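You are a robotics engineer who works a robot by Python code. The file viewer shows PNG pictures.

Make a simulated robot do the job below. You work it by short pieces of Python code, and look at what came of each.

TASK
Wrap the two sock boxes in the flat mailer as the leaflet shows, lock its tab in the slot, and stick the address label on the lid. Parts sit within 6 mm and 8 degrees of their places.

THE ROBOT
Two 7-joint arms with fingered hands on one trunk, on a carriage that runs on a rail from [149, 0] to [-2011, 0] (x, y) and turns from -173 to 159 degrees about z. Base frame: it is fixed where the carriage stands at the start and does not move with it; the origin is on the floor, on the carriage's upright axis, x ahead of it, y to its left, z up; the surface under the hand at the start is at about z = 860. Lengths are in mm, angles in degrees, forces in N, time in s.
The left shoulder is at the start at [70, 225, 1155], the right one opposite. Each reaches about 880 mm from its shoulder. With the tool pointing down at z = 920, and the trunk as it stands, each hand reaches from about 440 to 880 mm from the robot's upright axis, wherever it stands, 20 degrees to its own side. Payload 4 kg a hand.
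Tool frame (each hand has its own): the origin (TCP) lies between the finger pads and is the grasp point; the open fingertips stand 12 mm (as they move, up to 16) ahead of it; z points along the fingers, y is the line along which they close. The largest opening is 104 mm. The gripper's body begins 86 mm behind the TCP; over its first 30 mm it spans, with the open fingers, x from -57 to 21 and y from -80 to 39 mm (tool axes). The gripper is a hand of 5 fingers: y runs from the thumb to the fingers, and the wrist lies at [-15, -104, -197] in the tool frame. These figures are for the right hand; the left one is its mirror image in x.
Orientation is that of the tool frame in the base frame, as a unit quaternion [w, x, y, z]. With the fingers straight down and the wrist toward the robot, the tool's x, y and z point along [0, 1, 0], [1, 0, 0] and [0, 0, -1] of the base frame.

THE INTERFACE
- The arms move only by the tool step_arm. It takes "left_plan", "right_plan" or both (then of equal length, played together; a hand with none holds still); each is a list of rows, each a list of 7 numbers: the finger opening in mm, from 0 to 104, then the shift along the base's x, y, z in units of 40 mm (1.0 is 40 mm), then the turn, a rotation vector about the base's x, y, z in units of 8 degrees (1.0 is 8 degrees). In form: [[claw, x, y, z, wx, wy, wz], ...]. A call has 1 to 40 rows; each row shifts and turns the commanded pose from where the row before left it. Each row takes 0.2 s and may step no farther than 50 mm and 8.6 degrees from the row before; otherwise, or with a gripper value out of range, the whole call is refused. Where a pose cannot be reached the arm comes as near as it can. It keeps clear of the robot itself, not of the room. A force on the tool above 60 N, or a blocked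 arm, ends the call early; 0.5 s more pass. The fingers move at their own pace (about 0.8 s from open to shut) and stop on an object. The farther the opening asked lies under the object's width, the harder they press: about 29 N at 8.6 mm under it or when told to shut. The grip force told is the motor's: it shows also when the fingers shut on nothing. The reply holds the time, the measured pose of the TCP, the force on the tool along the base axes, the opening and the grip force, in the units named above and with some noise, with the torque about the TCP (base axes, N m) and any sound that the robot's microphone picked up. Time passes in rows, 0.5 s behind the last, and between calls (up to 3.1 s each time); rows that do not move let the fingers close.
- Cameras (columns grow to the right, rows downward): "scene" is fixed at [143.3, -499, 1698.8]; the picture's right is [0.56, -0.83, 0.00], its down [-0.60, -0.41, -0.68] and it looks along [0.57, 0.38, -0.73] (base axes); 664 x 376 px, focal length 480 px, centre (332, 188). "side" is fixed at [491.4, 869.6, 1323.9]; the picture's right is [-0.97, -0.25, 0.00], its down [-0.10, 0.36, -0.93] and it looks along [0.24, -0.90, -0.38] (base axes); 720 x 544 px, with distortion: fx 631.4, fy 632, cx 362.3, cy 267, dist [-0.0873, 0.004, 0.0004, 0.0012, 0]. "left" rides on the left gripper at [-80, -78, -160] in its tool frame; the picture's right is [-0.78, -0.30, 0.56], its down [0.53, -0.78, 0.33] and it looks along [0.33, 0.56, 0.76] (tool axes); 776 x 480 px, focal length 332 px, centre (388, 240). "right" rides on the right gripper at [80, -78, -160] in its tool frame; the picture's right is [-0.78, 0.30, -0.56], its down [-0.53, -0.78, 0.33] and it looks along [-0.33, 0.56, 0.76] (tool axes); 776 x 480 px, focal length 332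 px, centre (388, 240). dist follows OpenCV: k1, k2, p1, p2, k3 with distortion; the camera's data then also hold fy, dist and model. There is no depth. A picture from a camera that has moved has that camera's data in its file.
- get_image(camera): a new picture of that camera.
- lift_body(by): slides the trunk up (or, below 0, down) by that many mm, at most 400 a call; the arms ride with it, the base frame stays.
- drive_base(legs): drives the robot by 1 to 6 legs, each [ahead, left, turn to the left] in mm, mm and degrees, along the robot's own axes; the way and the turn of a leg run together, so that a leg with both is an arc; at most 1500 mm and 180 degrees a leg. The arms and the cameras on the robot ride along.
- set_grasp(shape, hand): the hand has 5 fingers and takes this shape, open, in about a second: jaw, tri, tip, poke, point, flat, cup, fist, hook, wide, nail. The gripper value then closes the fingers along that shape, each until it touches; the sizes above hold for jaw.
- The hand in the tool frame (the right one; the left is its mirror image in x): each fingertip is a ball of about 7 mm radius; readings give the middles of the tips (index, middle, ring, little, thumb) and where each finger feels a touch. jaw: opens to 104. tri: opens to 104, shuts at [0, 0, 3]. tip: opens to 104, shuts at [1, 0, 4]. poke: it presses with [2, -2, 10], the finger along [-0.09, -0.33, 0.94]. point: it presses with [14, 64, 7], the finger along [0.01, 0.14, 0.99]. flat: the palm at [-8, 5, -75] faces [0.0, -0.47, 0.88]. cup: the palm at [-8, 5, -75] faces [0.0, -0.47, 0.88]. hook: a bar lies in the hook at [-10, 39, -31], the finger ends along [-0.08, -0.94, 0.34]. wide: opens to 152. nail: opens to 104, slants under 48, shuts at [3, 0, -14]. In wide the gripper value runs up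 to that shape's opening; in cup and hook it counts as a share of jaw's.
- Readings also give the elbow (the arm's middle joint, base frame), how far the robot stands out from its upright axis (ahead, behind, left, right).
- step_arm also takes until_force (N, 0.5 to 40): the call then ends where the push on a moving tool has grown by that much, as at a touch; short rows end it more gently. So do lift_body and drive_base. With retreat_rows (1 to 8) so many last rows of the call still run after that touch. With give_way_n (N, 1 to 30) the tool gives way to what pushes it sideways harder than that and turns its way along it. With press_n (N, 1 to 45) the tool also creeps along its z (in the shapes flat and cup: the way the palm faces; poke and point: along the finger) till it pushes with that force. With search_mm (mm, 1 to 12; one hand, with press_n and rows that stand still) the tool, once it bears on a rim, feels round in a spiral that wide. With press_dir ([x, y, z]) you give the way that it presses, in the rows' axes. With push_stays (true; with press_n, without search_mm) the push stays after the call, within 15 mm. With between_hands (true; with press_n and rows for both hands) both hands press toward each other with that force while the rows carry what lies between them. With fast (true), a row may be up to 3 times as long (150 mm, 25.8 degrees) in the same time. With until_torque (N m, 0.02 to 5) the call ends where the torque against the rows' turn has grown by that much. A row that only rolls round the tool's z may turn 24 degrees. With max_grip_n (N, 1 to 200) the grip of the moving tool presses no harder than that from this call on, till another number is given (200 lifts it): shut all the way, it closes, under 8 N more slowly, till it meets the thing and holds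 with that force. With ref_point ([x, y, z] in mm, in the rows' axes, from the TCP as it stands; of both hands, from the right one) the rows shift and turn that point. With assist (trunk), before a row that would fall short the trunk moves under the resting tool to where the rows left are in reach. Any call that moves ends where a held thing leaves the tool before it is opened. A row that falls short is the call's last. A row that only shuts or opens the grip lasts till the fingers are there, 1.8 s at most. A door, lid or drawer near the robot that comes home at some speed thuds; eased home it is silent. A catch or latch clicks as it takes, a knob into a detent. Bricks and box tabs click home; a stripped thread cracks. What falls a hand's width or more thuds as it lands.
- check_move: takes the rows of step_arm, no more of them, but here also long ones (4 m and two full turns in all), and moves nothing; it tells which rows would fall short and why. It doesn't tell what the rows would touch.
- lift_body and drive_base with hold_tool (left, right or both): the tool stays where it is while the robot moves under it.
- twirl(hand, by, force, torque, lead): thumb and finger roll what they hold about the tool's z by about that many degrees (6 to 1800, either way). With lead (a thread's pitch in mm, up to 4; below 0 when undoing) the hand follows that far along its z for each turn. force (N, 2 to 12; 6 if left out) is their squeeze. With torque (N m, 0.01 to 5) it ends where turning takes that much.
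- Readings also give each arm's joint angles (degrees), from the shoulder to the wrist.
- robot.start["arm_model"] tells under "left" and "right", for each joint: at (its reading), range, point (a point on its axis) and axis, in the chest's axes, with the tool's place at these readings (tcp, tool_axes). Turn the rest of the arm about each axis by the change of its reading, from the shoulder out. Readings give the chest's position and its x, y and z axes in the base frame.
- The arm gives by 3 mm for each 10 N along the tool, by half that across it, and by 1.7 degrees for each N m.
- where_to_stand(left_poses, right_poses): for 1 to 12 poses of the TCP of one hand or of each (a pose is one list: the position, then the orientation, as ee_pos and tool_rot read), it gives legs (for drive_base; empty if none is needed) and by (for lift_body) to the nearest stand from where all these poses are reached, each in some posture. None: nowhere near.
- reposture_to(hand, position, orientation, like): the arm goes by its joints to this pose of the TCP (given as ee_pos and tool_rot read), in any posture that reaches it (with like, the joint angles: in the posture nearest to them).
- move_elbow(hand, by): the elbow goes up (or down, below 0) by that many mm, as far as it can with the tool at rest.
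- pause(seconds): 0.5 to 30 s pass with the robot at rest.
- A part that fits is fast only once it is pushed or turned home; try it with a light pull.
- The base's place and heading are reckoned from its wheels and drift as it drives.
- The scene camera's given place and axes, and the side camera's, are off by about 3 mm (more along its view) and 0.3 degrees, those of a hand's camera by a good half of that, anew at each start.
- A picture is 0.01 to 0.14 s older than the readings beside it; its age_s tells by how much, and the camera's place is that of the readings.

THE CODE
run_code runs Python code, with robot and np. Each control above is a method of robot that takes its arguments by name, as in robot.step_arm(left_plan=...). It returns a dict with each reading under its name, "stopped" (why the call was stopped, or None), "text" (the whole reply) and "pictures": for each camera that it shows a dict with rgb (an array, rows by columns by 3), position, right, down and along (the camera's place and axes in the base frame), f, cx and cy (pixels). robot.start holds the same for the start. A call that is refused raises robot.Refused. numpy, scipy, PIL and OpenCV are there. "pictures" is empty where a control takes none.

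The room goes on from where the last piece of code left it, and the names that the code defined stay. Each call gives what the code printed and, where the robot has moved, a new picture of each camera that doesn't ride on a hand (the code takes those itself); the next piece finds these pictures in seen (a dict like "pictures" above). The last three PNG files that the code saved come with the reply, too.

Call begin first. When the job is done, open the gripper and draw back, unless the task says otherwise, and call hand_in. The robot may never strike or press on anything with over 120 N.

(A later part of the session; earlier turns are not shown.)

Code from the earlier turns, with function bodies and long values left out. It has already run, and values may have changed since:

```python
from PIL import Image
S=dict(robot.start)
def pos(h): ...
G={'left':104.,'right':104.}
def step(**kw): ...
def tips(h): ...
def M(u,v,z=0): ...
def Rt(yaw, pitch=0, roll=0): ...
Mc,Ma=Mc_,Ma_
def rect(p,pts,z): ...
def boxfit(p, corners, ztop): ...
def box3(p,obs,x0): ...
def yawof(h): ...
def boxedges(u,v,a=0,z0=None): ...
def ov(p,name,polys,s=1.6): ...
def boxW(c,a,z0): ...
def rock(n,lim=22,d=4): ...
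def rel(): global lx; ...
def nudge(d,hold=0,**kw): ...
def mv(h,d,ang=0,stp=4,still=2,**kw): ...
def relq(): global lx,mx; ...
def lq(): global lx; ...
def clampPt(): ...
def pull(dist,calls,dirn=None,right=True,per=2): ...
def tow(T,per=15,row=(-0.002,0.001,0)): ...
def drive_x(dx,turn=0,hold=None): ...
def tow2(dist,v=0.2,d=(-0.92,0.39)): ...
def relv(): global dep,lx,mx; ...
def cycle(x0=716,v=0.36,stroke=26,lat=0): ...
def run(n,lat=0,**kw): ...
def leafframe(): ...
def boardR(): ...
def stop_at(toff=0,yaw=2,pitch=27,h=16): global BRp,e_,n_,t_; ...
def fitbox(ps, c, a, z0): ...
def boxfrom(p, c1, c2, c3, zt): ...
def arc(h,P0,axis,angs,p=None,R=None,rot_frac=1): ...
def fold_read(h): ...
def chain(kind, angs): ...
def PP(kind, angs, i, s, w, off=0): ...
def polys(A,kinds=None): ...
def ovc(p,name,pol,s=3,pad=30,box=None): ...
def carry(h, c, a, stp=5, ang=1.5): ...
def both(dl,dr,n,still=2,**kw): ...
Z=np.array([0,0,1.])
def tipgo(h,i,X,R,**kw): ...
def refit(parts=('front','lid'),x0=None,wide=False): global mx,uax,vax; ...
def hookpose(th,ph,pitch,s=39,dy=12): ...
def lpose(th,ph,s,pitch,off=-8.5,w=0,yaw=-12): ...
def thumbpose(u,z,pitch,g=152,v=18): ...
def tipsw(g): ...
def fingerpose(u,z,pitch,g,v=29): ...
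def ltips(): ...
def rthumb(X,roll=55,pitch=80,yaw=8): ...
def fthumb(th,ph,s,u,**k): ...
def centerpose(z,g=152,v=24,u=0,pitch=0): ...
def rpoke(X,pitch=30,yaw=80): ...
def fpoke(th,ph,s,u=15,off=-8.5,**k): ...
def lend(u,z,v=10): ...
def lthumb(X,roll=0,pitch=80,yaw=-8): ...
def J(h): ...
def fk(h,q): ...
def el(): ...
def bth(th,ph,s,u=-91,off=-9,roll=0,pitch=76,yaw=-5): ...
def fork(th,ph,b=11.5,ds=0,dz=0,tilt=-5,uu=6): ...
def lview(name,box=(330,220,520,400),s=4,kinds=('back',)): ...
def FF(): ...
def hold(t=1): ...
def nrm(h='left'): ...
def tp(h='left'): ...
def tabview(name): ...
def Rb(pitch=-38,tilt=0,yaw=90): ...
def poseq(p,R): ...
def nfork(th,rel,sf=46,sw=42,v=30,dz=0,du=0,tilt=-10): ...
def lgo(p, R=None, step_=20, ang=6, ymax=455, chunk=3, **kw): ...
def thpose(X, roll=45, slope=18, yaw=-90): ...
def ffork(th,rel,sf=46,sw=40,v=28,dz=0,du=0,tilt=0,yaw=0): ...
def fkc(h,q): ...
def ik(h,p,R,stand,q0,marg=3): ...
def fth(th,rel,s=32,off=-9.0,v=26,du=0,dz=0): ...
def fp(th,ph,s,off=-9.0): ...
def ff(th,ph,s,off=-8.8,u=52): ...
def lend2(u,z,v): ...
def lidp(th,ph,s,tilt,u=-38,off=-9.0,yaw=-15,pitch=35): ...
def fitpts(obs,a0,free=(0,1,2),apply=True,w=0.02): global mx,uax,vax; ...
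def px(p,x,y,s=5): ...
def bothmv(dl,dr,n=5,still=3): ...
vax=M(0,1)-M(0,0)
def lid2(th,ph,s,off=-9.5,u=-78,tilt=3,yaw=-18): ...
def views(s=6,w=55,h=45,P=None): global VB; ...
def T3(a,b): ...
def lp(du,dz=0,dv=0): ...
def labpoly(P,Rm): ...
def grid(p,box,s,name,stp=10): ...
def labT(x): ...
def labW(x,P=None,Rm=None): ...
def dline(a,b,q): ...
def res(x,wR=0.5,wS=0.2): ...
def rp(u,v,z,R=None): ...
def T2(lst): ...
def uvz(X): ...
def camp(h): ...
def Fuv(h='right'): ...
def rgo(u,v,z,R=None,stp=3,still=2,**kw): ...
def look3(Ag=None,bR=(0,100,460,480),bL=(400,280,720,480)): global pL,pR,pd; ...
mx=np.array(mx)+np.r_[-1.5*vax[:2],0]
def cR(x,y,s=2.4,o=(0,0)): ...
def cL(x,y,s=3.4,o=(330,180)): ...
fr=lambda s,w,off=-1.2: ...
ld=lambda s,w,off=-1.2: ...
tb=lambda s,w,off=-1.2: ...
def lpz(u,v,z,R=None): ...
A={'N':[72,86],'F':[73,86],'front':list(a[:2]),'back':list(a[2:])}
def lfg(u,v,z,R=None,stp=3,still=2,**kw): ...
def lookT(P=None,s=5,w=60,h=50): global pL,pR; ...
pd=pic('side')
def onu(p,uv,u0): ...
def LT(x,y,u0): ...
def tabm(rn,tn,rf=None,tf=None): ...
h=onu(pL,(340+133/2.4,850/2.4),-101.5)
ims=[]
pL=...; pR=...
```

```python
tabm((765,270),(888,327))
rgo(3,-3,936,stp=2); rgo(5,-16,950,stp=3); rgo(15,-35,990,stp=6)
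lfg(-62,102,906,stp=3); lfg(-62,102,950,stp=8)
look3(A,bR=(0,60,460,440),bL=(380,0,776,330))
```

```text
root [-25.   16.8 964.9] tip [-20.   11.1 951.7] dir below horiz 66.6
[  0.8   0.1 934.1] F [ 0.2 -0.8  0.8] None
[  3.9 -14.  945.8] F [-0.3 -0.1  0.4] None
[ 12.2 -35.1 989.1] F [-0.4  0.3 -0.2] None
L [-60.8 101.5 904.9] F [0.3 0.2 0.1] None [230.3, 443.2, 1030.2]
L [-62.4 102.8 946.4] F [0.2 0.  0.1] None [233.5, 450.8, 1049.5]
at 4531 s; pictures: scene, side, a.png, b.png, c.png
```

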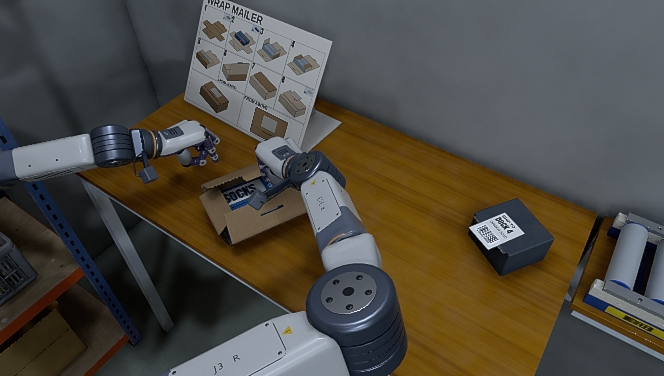

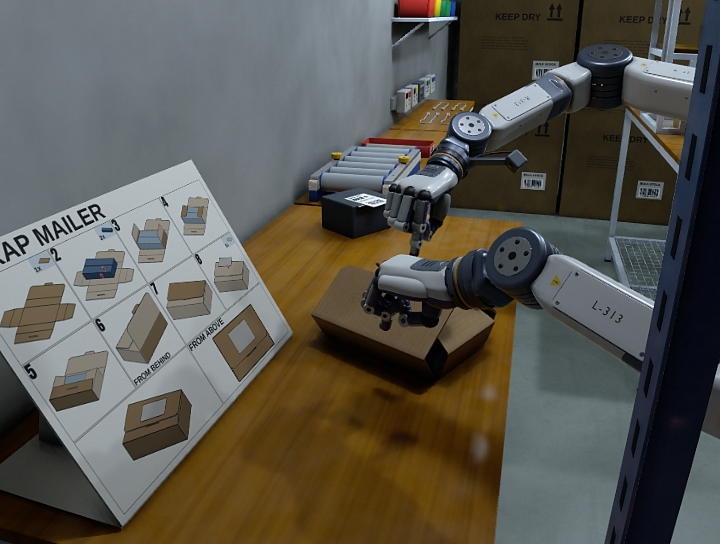

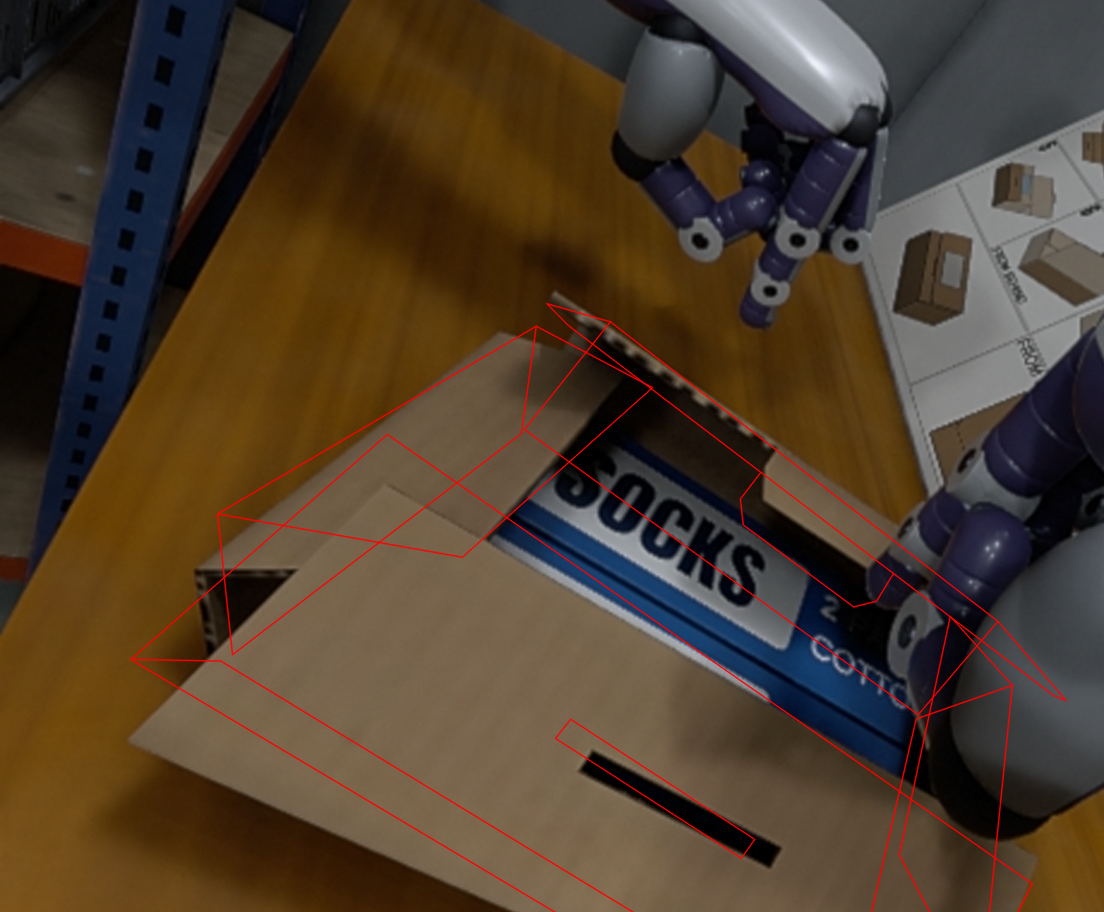

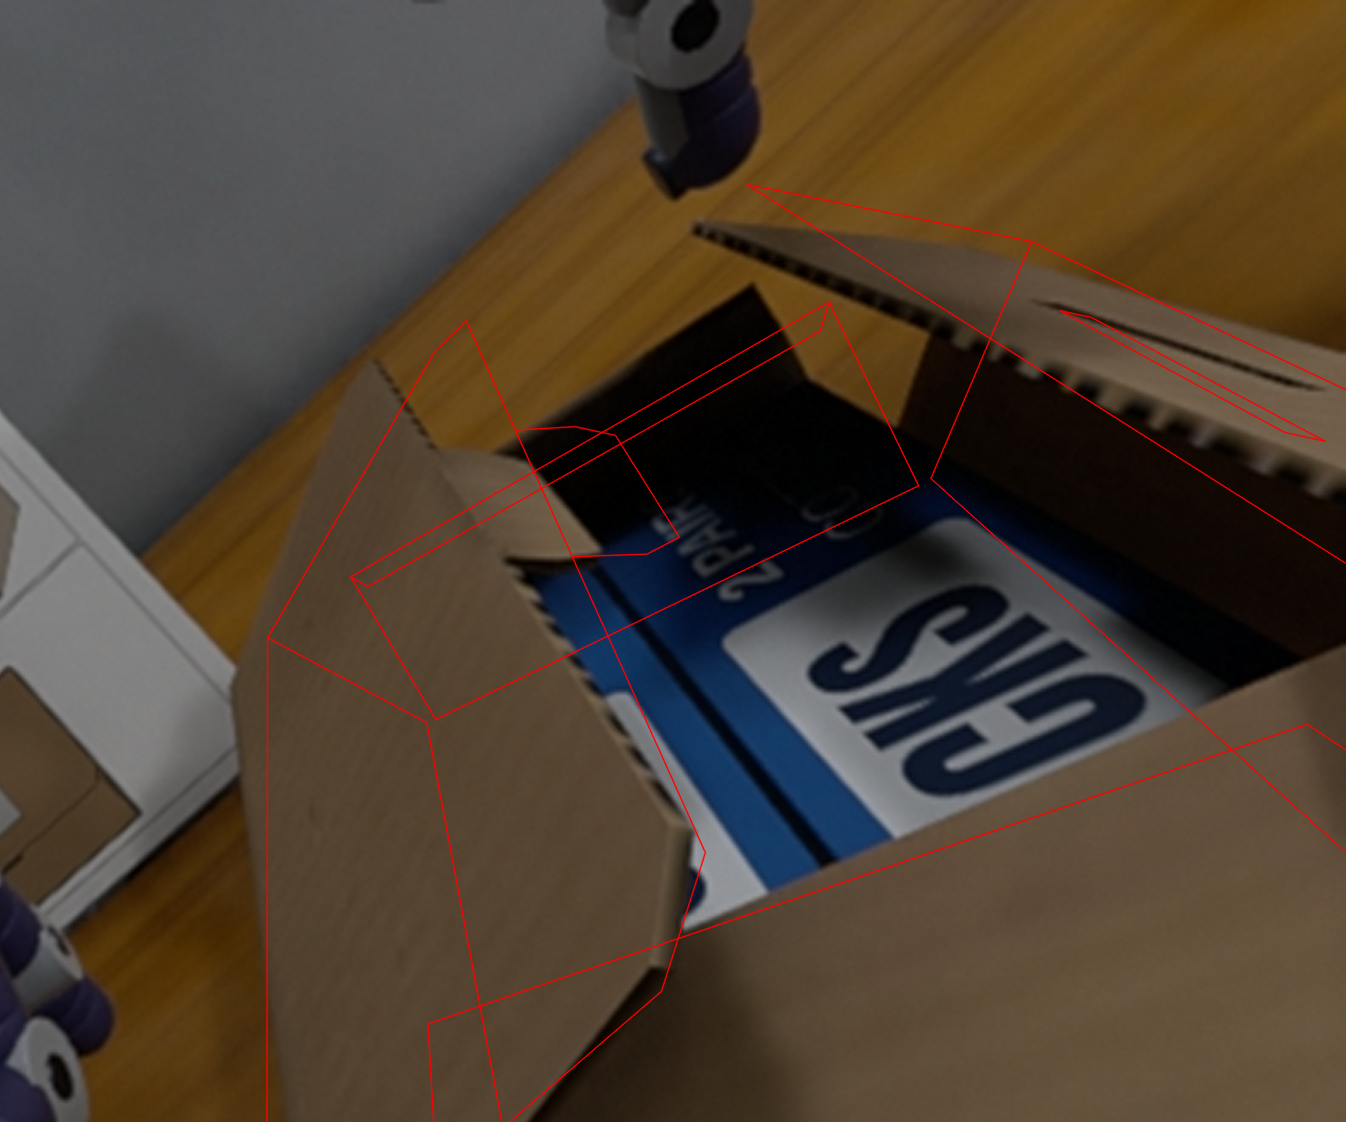

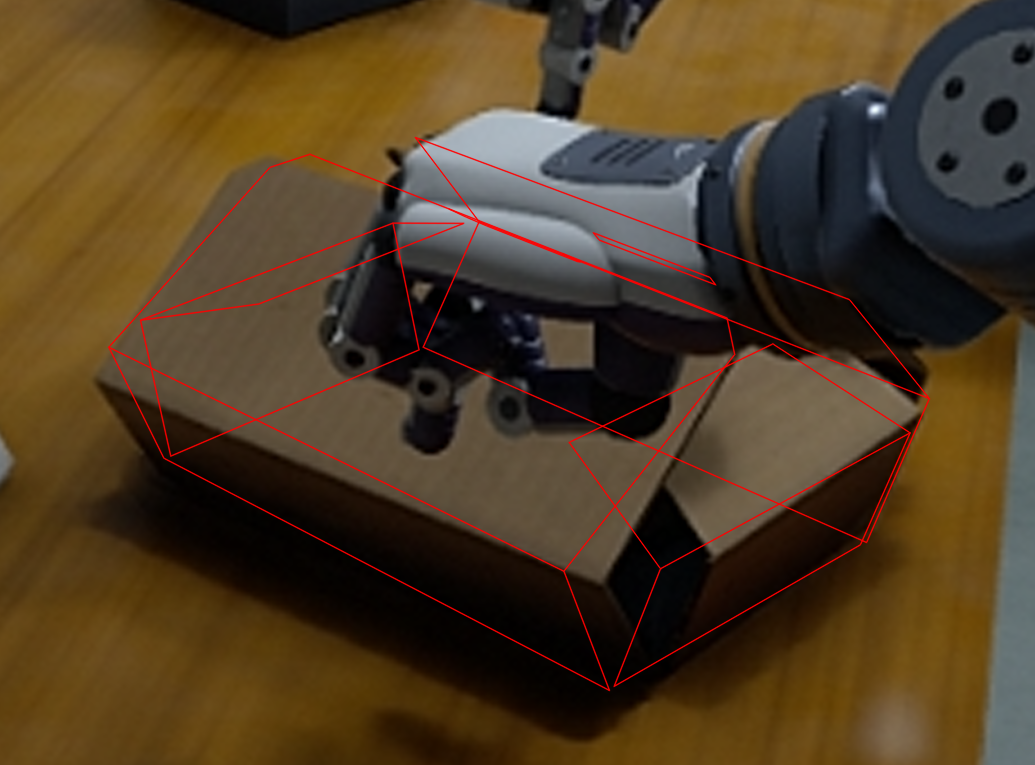

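```python
c1=lambda x,y:cR(x,y,2.4,(0,60)); c2=lambda x,y:cL(x,y,3.4,(380,0))
obs=[(pR,fr(0,-101.5),c1(129,741)),(pR,fr(62,-95.5),c1(388,485)),(pR,fr(34.5,-26),c1(592,751)),(pR,fr(29.5,-26),c1(579,770)),(pR,fr(34.5,26),c1(782,847)),(pR,fr(29.5,26),c1(772,869)),
(pR,ld(96,-25),c1(777,450)),(pR,tb(15.5,-20),c1(763,503)),(pR,ld(85.5,-101.5),c1(555,292)),
(pL,fr(62,95.5),c2(695,223)),(pL,ld(96,25),c2(441,449)),(pL,ld(96,-25),c2(506,556)),(pL,tb(15.5,-20),c2(602,551)),(pL,tb(15.5,20),c2(530,462)),(pL,ld(96,91),c2(374,357)),(pL,ld(96,-91),c2(673,817)),(pL,ld(85.5,-101.5),c2(655,965)),(pL,ld(0,101.5),c2(231,685))]
a=fitpts(obs,[55,77,62,83,75]); print(mx); A={'N':[72,84],'F':[73,84],'front':list(a[:2]),'back':list(a[2:])}
ovc(pR,'a',polys(A),s=2.4,box=(0,60,460,440)); ovc(pd,'c',polys(A),s=4.5,box=(290,230,520,400))
```

```text
fit [54.1 80.8 59.7 84.4 82.1  1.3 -0.8  5.8] res [-1.4 -1.3 -1.7 -1.4  1.1  0.5  0.8  1.2  0.6  1.2  0.   0.3  1.4 -0.5 -0.   1.2 -1.4  0.2 -2.2  0.5 -1.8 -0.6 -0.4 -0.1  1.8  0.5  1.3  0.6  0.5 -0.5 -0.
  0.3 -1.4 -0.6 -1.9 -0.7 -0.   0.1 -0.   0.   0.1]
[647.3  41.8 -25.9]
at 4531 s; pictures: a.png, c.png
```

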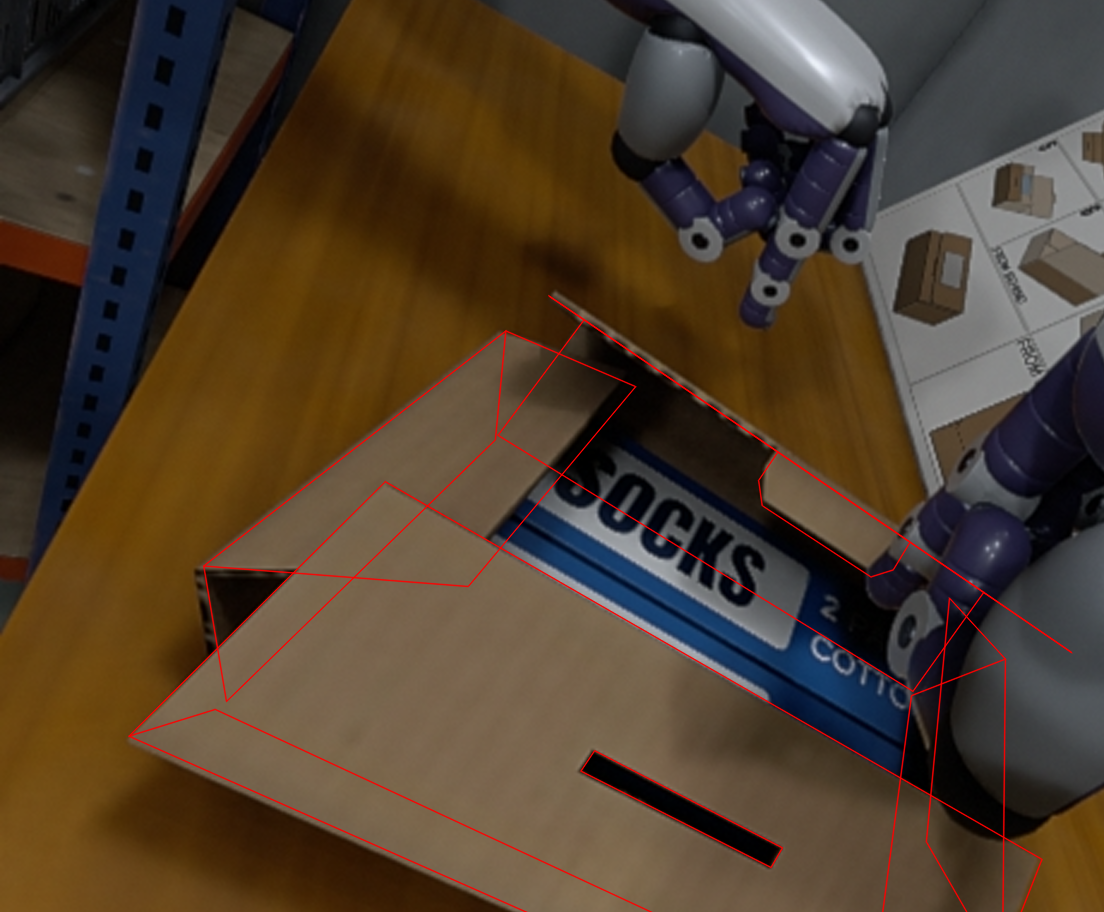

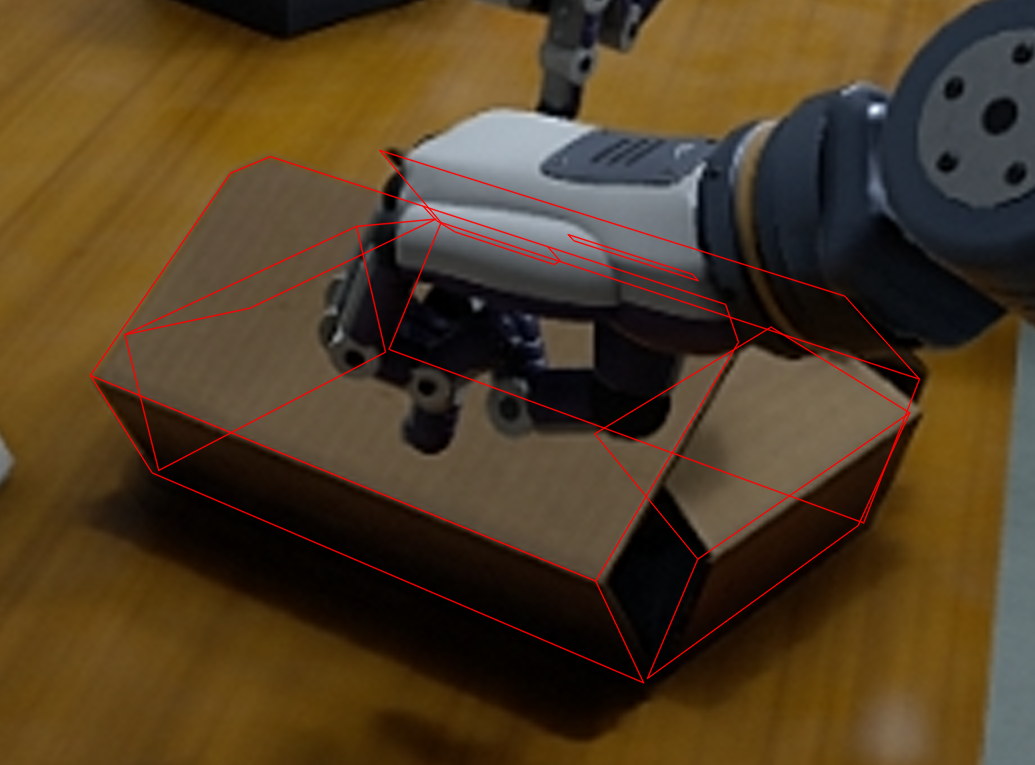

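```python
RL=Rt(Ma+10,28)
lfg(-12,112,950,stp=8); lfg(-12,108,902,stp=6)
rgo(10,-75,990,stp=10,still=0); rgo(5,-114,960,stp=8,still=0); rgo(5,-110,902,stp=6)
lfg(-12,100,902,stp=2)
for v in (-100,-92,-84,-77): rgo(5,v,903,stp=2); print('   L',Fuv('left'))
look3({'N':[75,86],'F':[75,86],'front':[85,81],'back':[62,84,82]},bR=(0,0,460,380),bL=(380,0,776,330))
```

```text
L [-10.9 111.6 952.3] F [0.4 0.3 0.2] None [264.3, 416.0, 1056.9]
L [-12.3 108.8 898.2] F [ 0.2  0.1 -0.3] None [252.3, 406.8, 1023.7]
[  8.6 -74.5 989.4] F [-0.  -0.1  0. ] None
[   2.7 -113.7  959.2] F [-0.  -0.1  0. ] None
[   5.1 -107.9  900.6] F [ 0.5 -0.4 -0.3] None
L [-11.4 101.3 902. ] F [0.4 0.6 0. ] None [254.4, 401.8, 1020.6]
[   2.2 -102.6  904.4] F [-0.  -0.4 -0.2] None
   L [ 0.2 -0.1 -0. ]
[  7.2 -90.8 902.3] F [ 0.2 -2.5  0.2] None
   L [-0.6  1.1  1.2]
[  5.2 -85.3 901.1] F [ 1.5 -4.   1.4] None
   L [-0.2  1.9  2.9]
[  4.9 -81.6 900.8] F [ 0.7 -1.6 -0.4] None
   L [-0.3  1.5  3.6]
at 4549 s; pictures: scene, side, a.png, b.png, c.png
```

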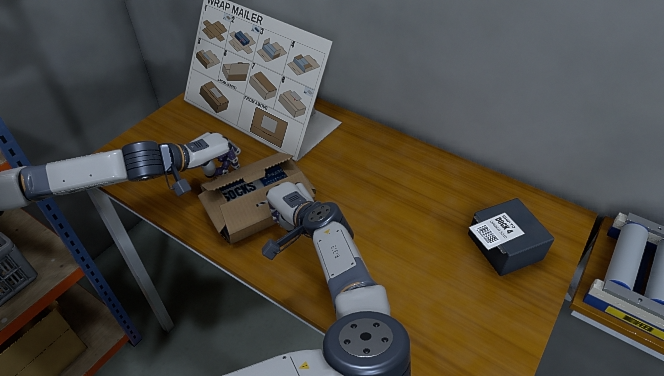

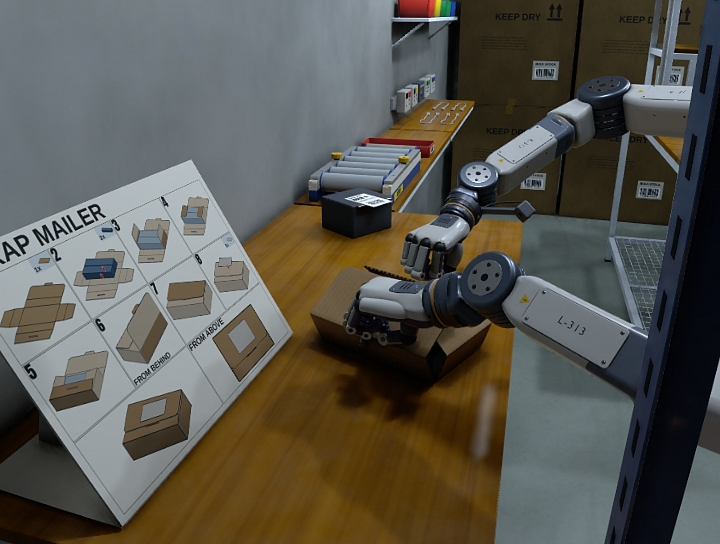

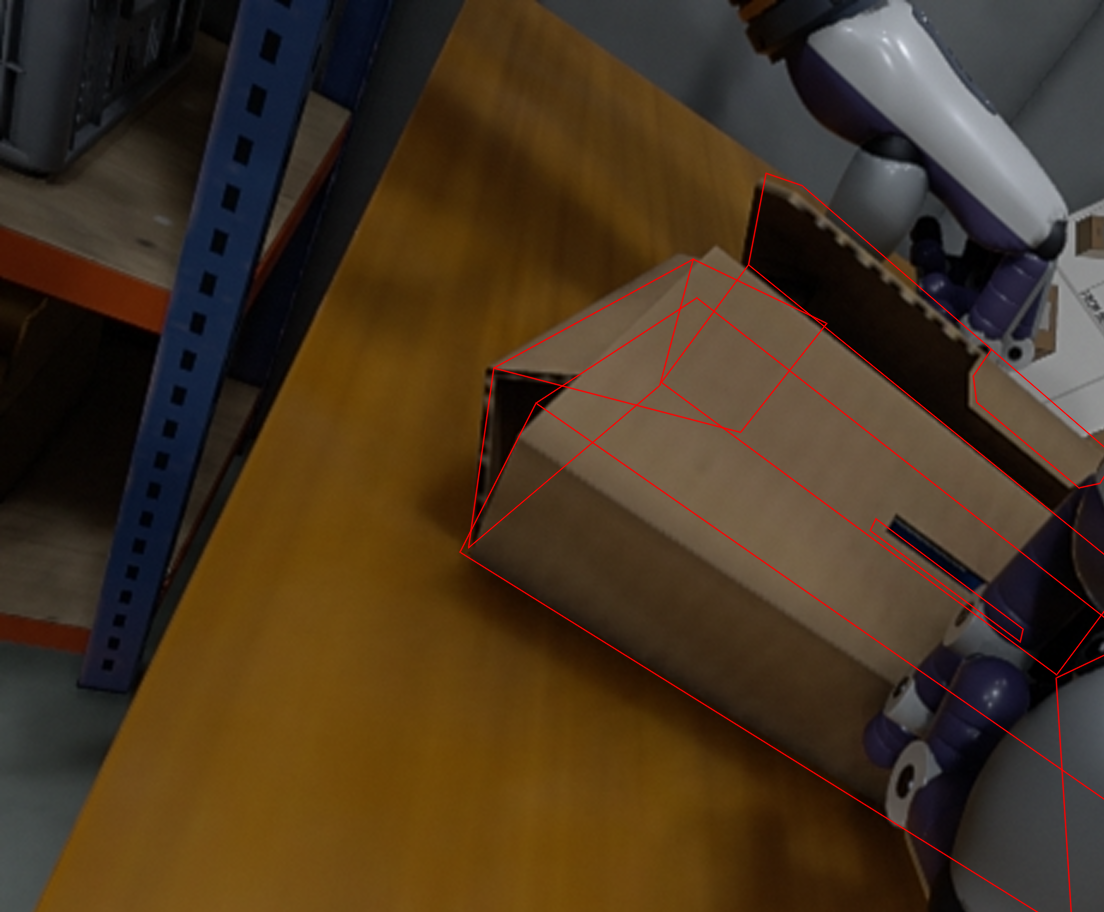

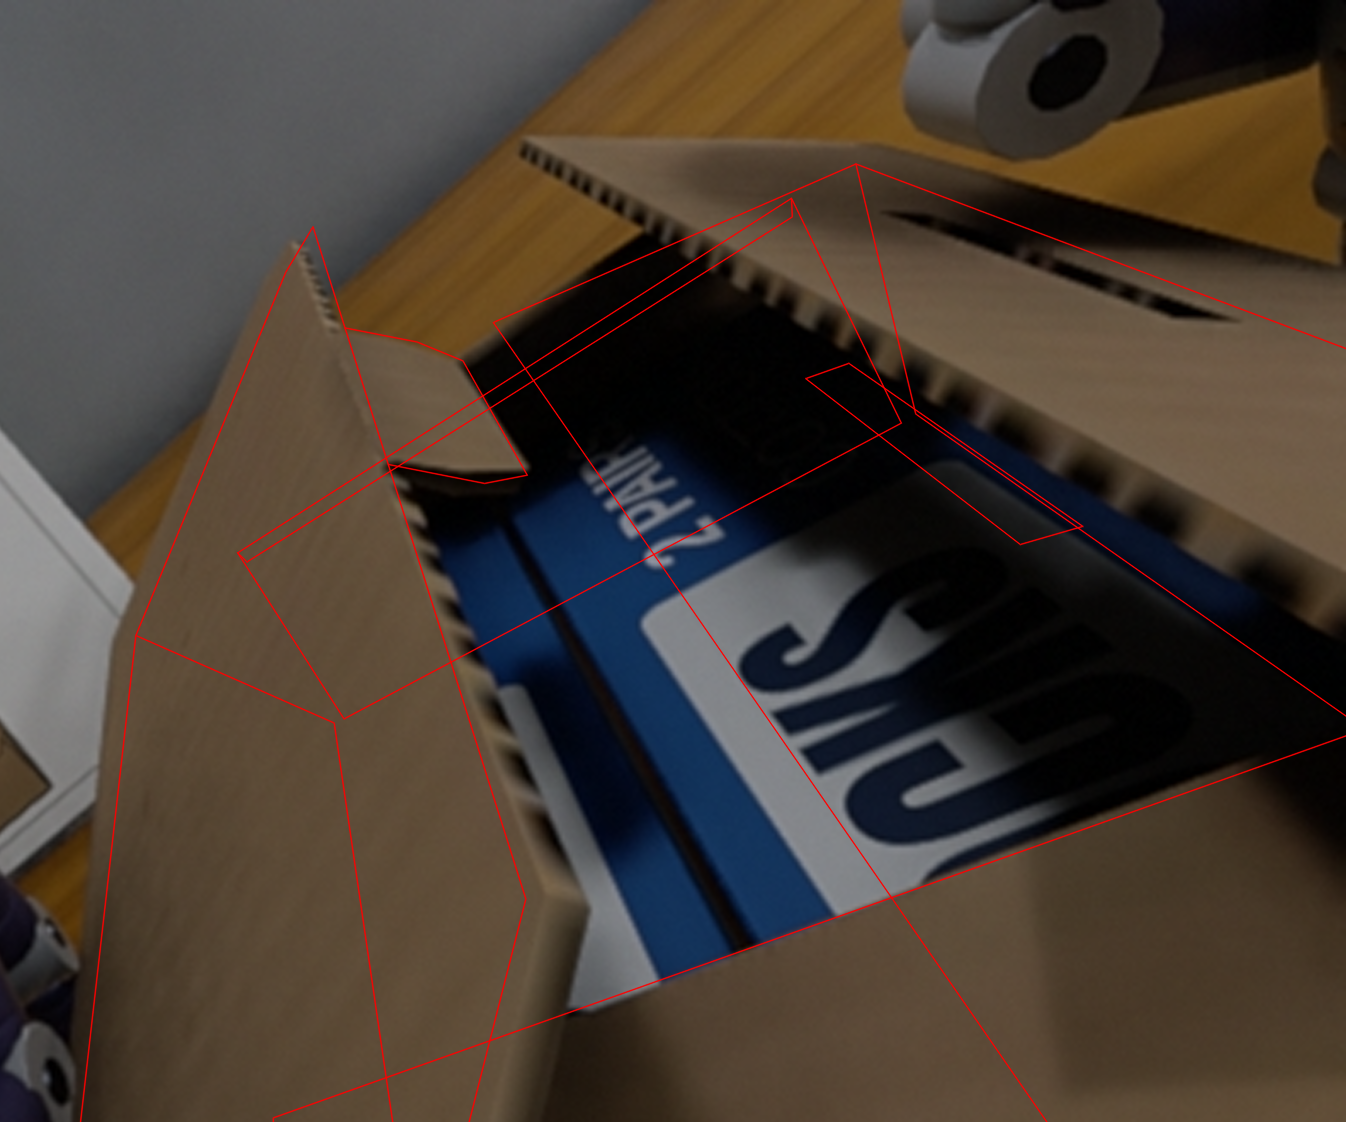

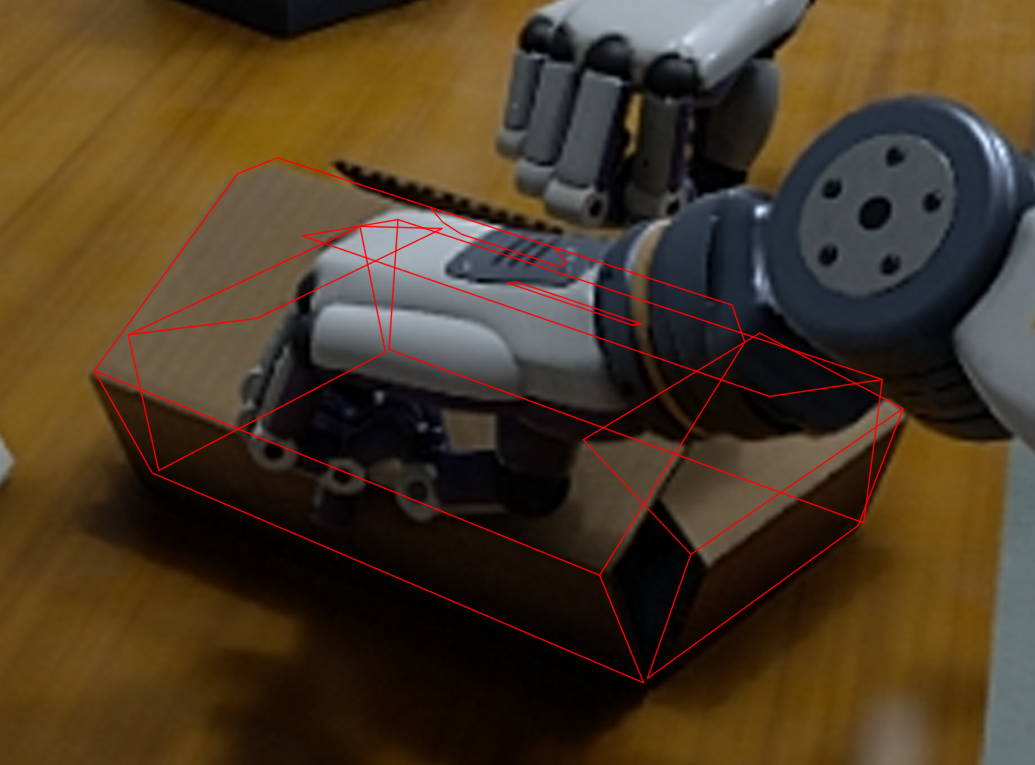

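```python
RL=Rt(Ma-8,24)
lgo([lpz(-12,104,908,Rt(Ma+10,28)),lpz(-12,102,906)],step_=4,ang=4); hold(0.5); print(uvz(tips('left')[0]),Fuv('left'),Fuv())
def both2(l,r,stp=2,still=2):
    pl,Rl=lpz(*l); pr,Rr=rp(*r); n=int(max(1,np.ceil(max(np.linalg.norm(pl-pos('left')),np.linalg.norm(pr-pos('right')))/stp)))
    dl=(pl-pos('left'))/n/40; dr=(pr-pos('right'))/n/40
    rr=step(left_plan=[[G['left'],*map(float,dl),0,0,0]]*n+[[G['left'],0,0,0,0,0,0]]*still,right_plan=[[G['right'],*map(float,dr),0,0,0]]*n+[[G['right'],0,0,0,0,0,0]]*still)
    print('L',uvz(tips('left')[0]),Fuv('left'),'R',uvz(tips('right')[0]),Fuv(),rr['stopped']); return rr
both2((-12,97,906),(3,-76,904)); both2((-12,92,906),(3,-73,904))
look3({'N':[78,86],'F':[78,86],'front':[85,76],'back':[72,82,82]},bR=(100,0,560,380),bL=(380,0,776,330))
```

```text
elbows [281.5, 419.7, 1099.2] [350.1, -403.9, 1163.8] JL [74.9, 28.3, -88.6, 72.1, 73.2, -19.3, 6.5] JR [86.9, 46.3, -109.7, 84.3, -21.9, 20.2, 102.8]
FL [1.64, 2.3, 0.51] FR [-0.52, -1.84, -0.49] touch [True, False, False, False, False]
[-13.2 101.2 904.4] [0.5 2.8 0.5] [ 0.3 -1.9 -0.5]
L [ -8.   97.9 904.7] [-0.7  2.9  0. ] R [  4.3 -76.5 902.7] [ 0.3 -3.2 -0.5] None
L [-10.8  93.1 905.2] [ 0.3  3.5 -0.3] R [  1.7 -82.1 902. ] [ 0.8 -2.8  1.5] None
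at 4556 s; pictures: scene, side, a.png, b.png, c.png
```

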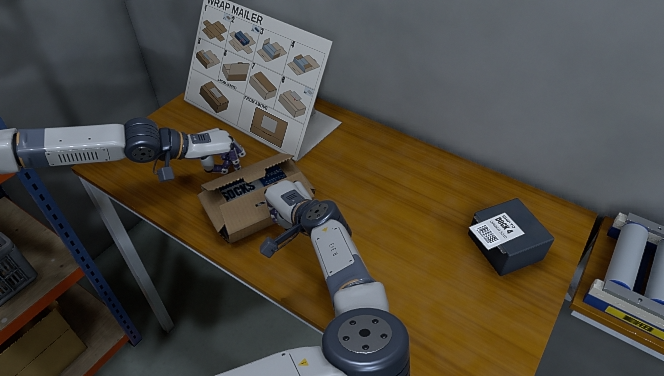

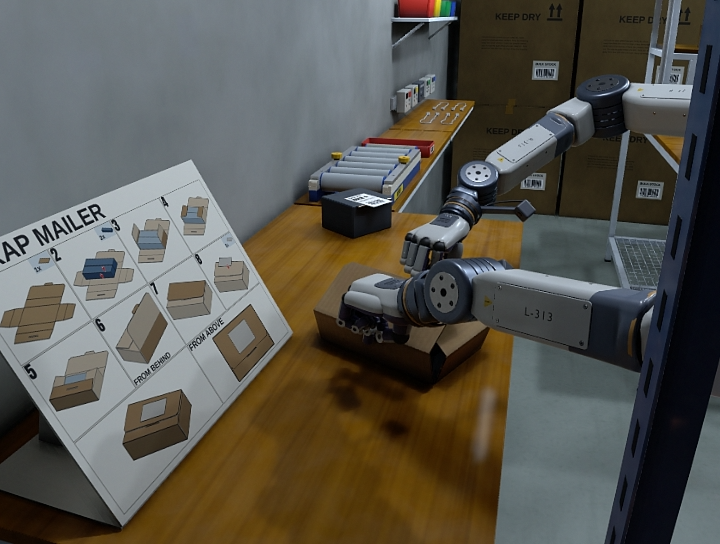

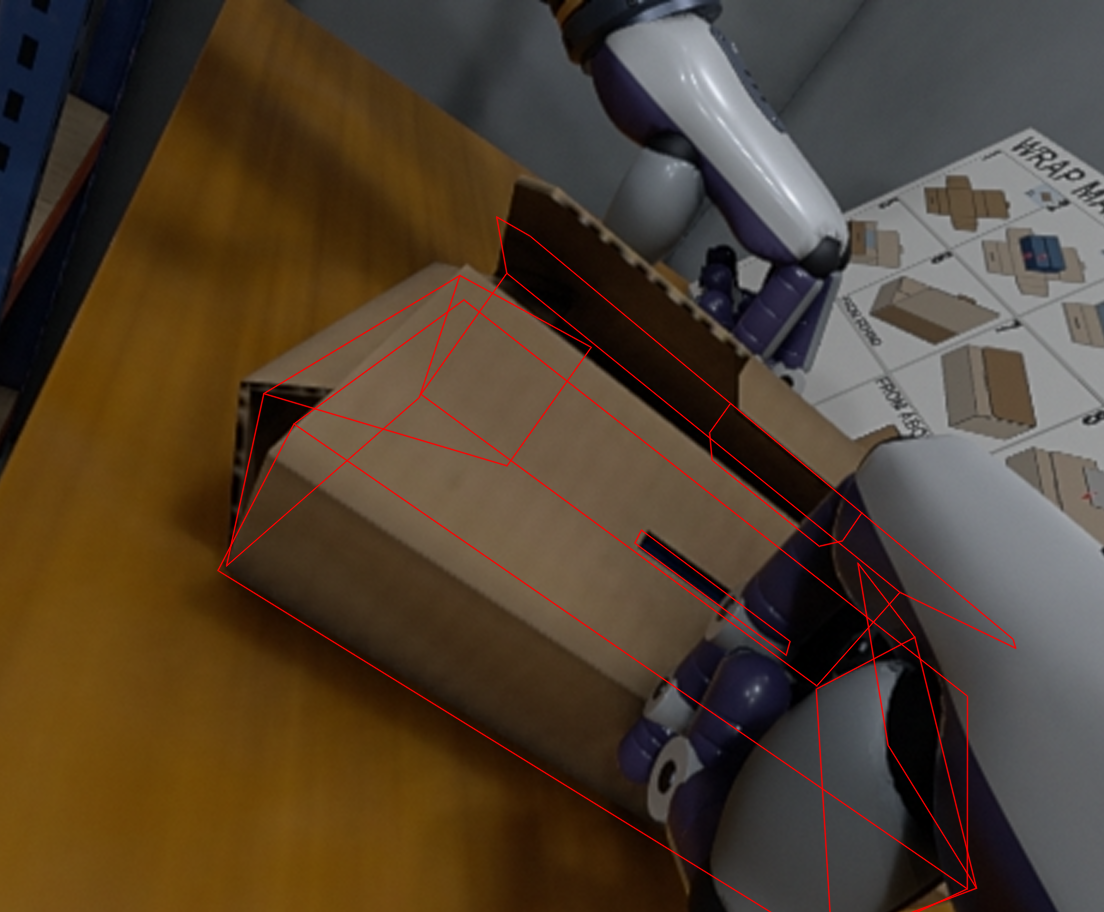

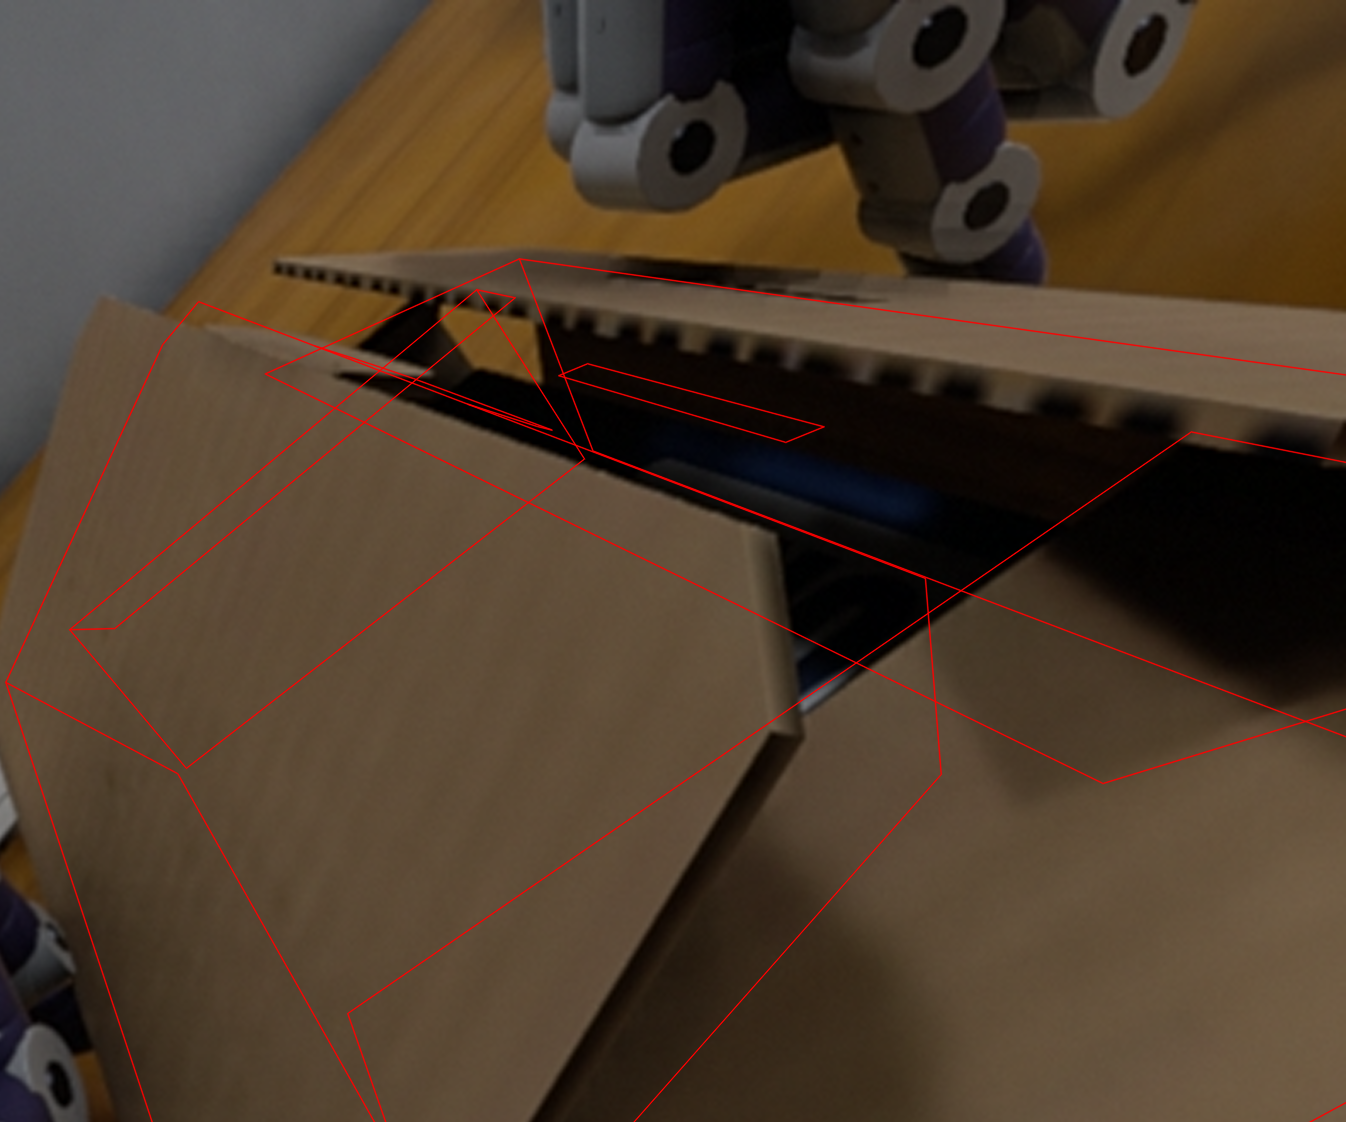

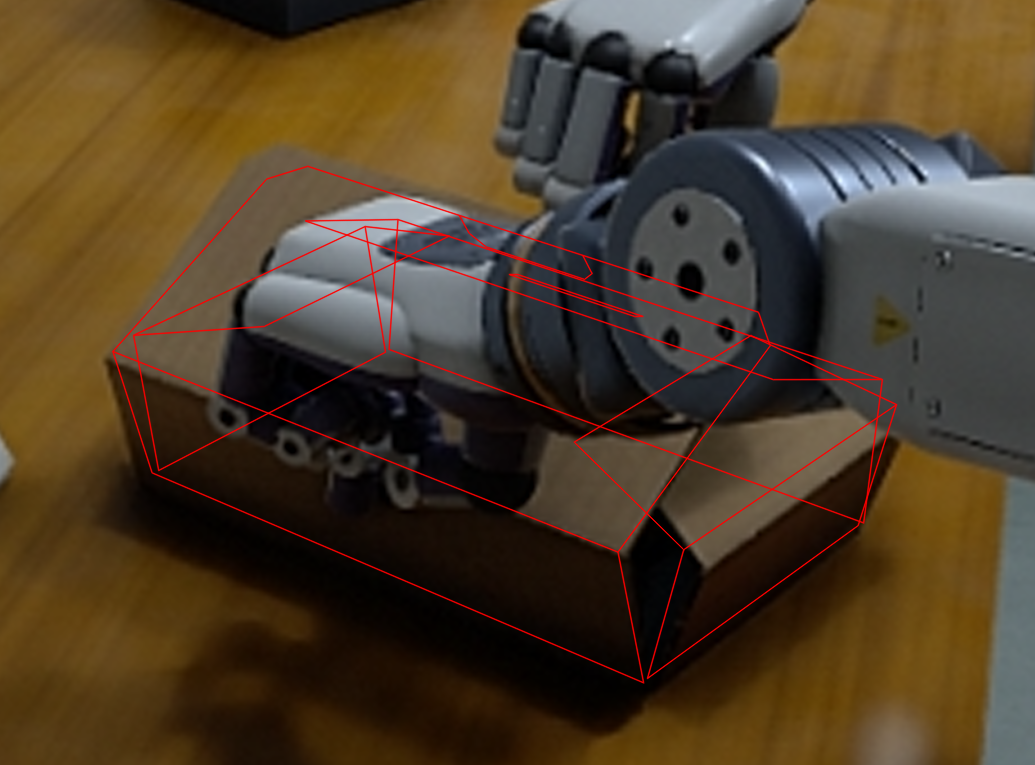

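```python
for k in range(3):
    r=mv('right',5*vax+0.7*Z,stp=1.5,still=2); print('  ',uvz(tips('right')[0]),Fuv(),Fuv('left'),S['right_fingertips'][0])
    if abs(Fuv()[1])>6.5: break
look3({'N':[78,86],'F':[78,86],'front':[88,76],'back':[72,78,82]},bR=(100,0,560,380),bL=(380,0,776,330))
```

```text
[621.  -21.7 908. ] [-2.2, -3.81, 2.49] [0.05, -0.02, 0.01]
   [  0.7 -76.7 905.5] [-0.3 -4.4  2.5] [0.5 3.8 0.2] [3.9, -8.2, -1.1]
[622.8 -17.  909.6] [-1.13, -4.04, 0.26] [0.06, -0.01, 0.03]
   [  0.1 -70.1 906.7] [ 0.8 -4.1  0.3] [-1.4  4.   0.1] [4.0, -6.9, 0.0]
[625.9 -14.6 908.9] [-1.61, -3.21, 1.04] [0.01, 0.01, -0.01]
   [  3.2 -65.2 906.3] [-0.1 -3.6  1. ] [1.1 4.  1.3] [2.5, -5.6, 0.3]
at 4562 s; pictures: scene, side, a.png, b.png, c.png
```

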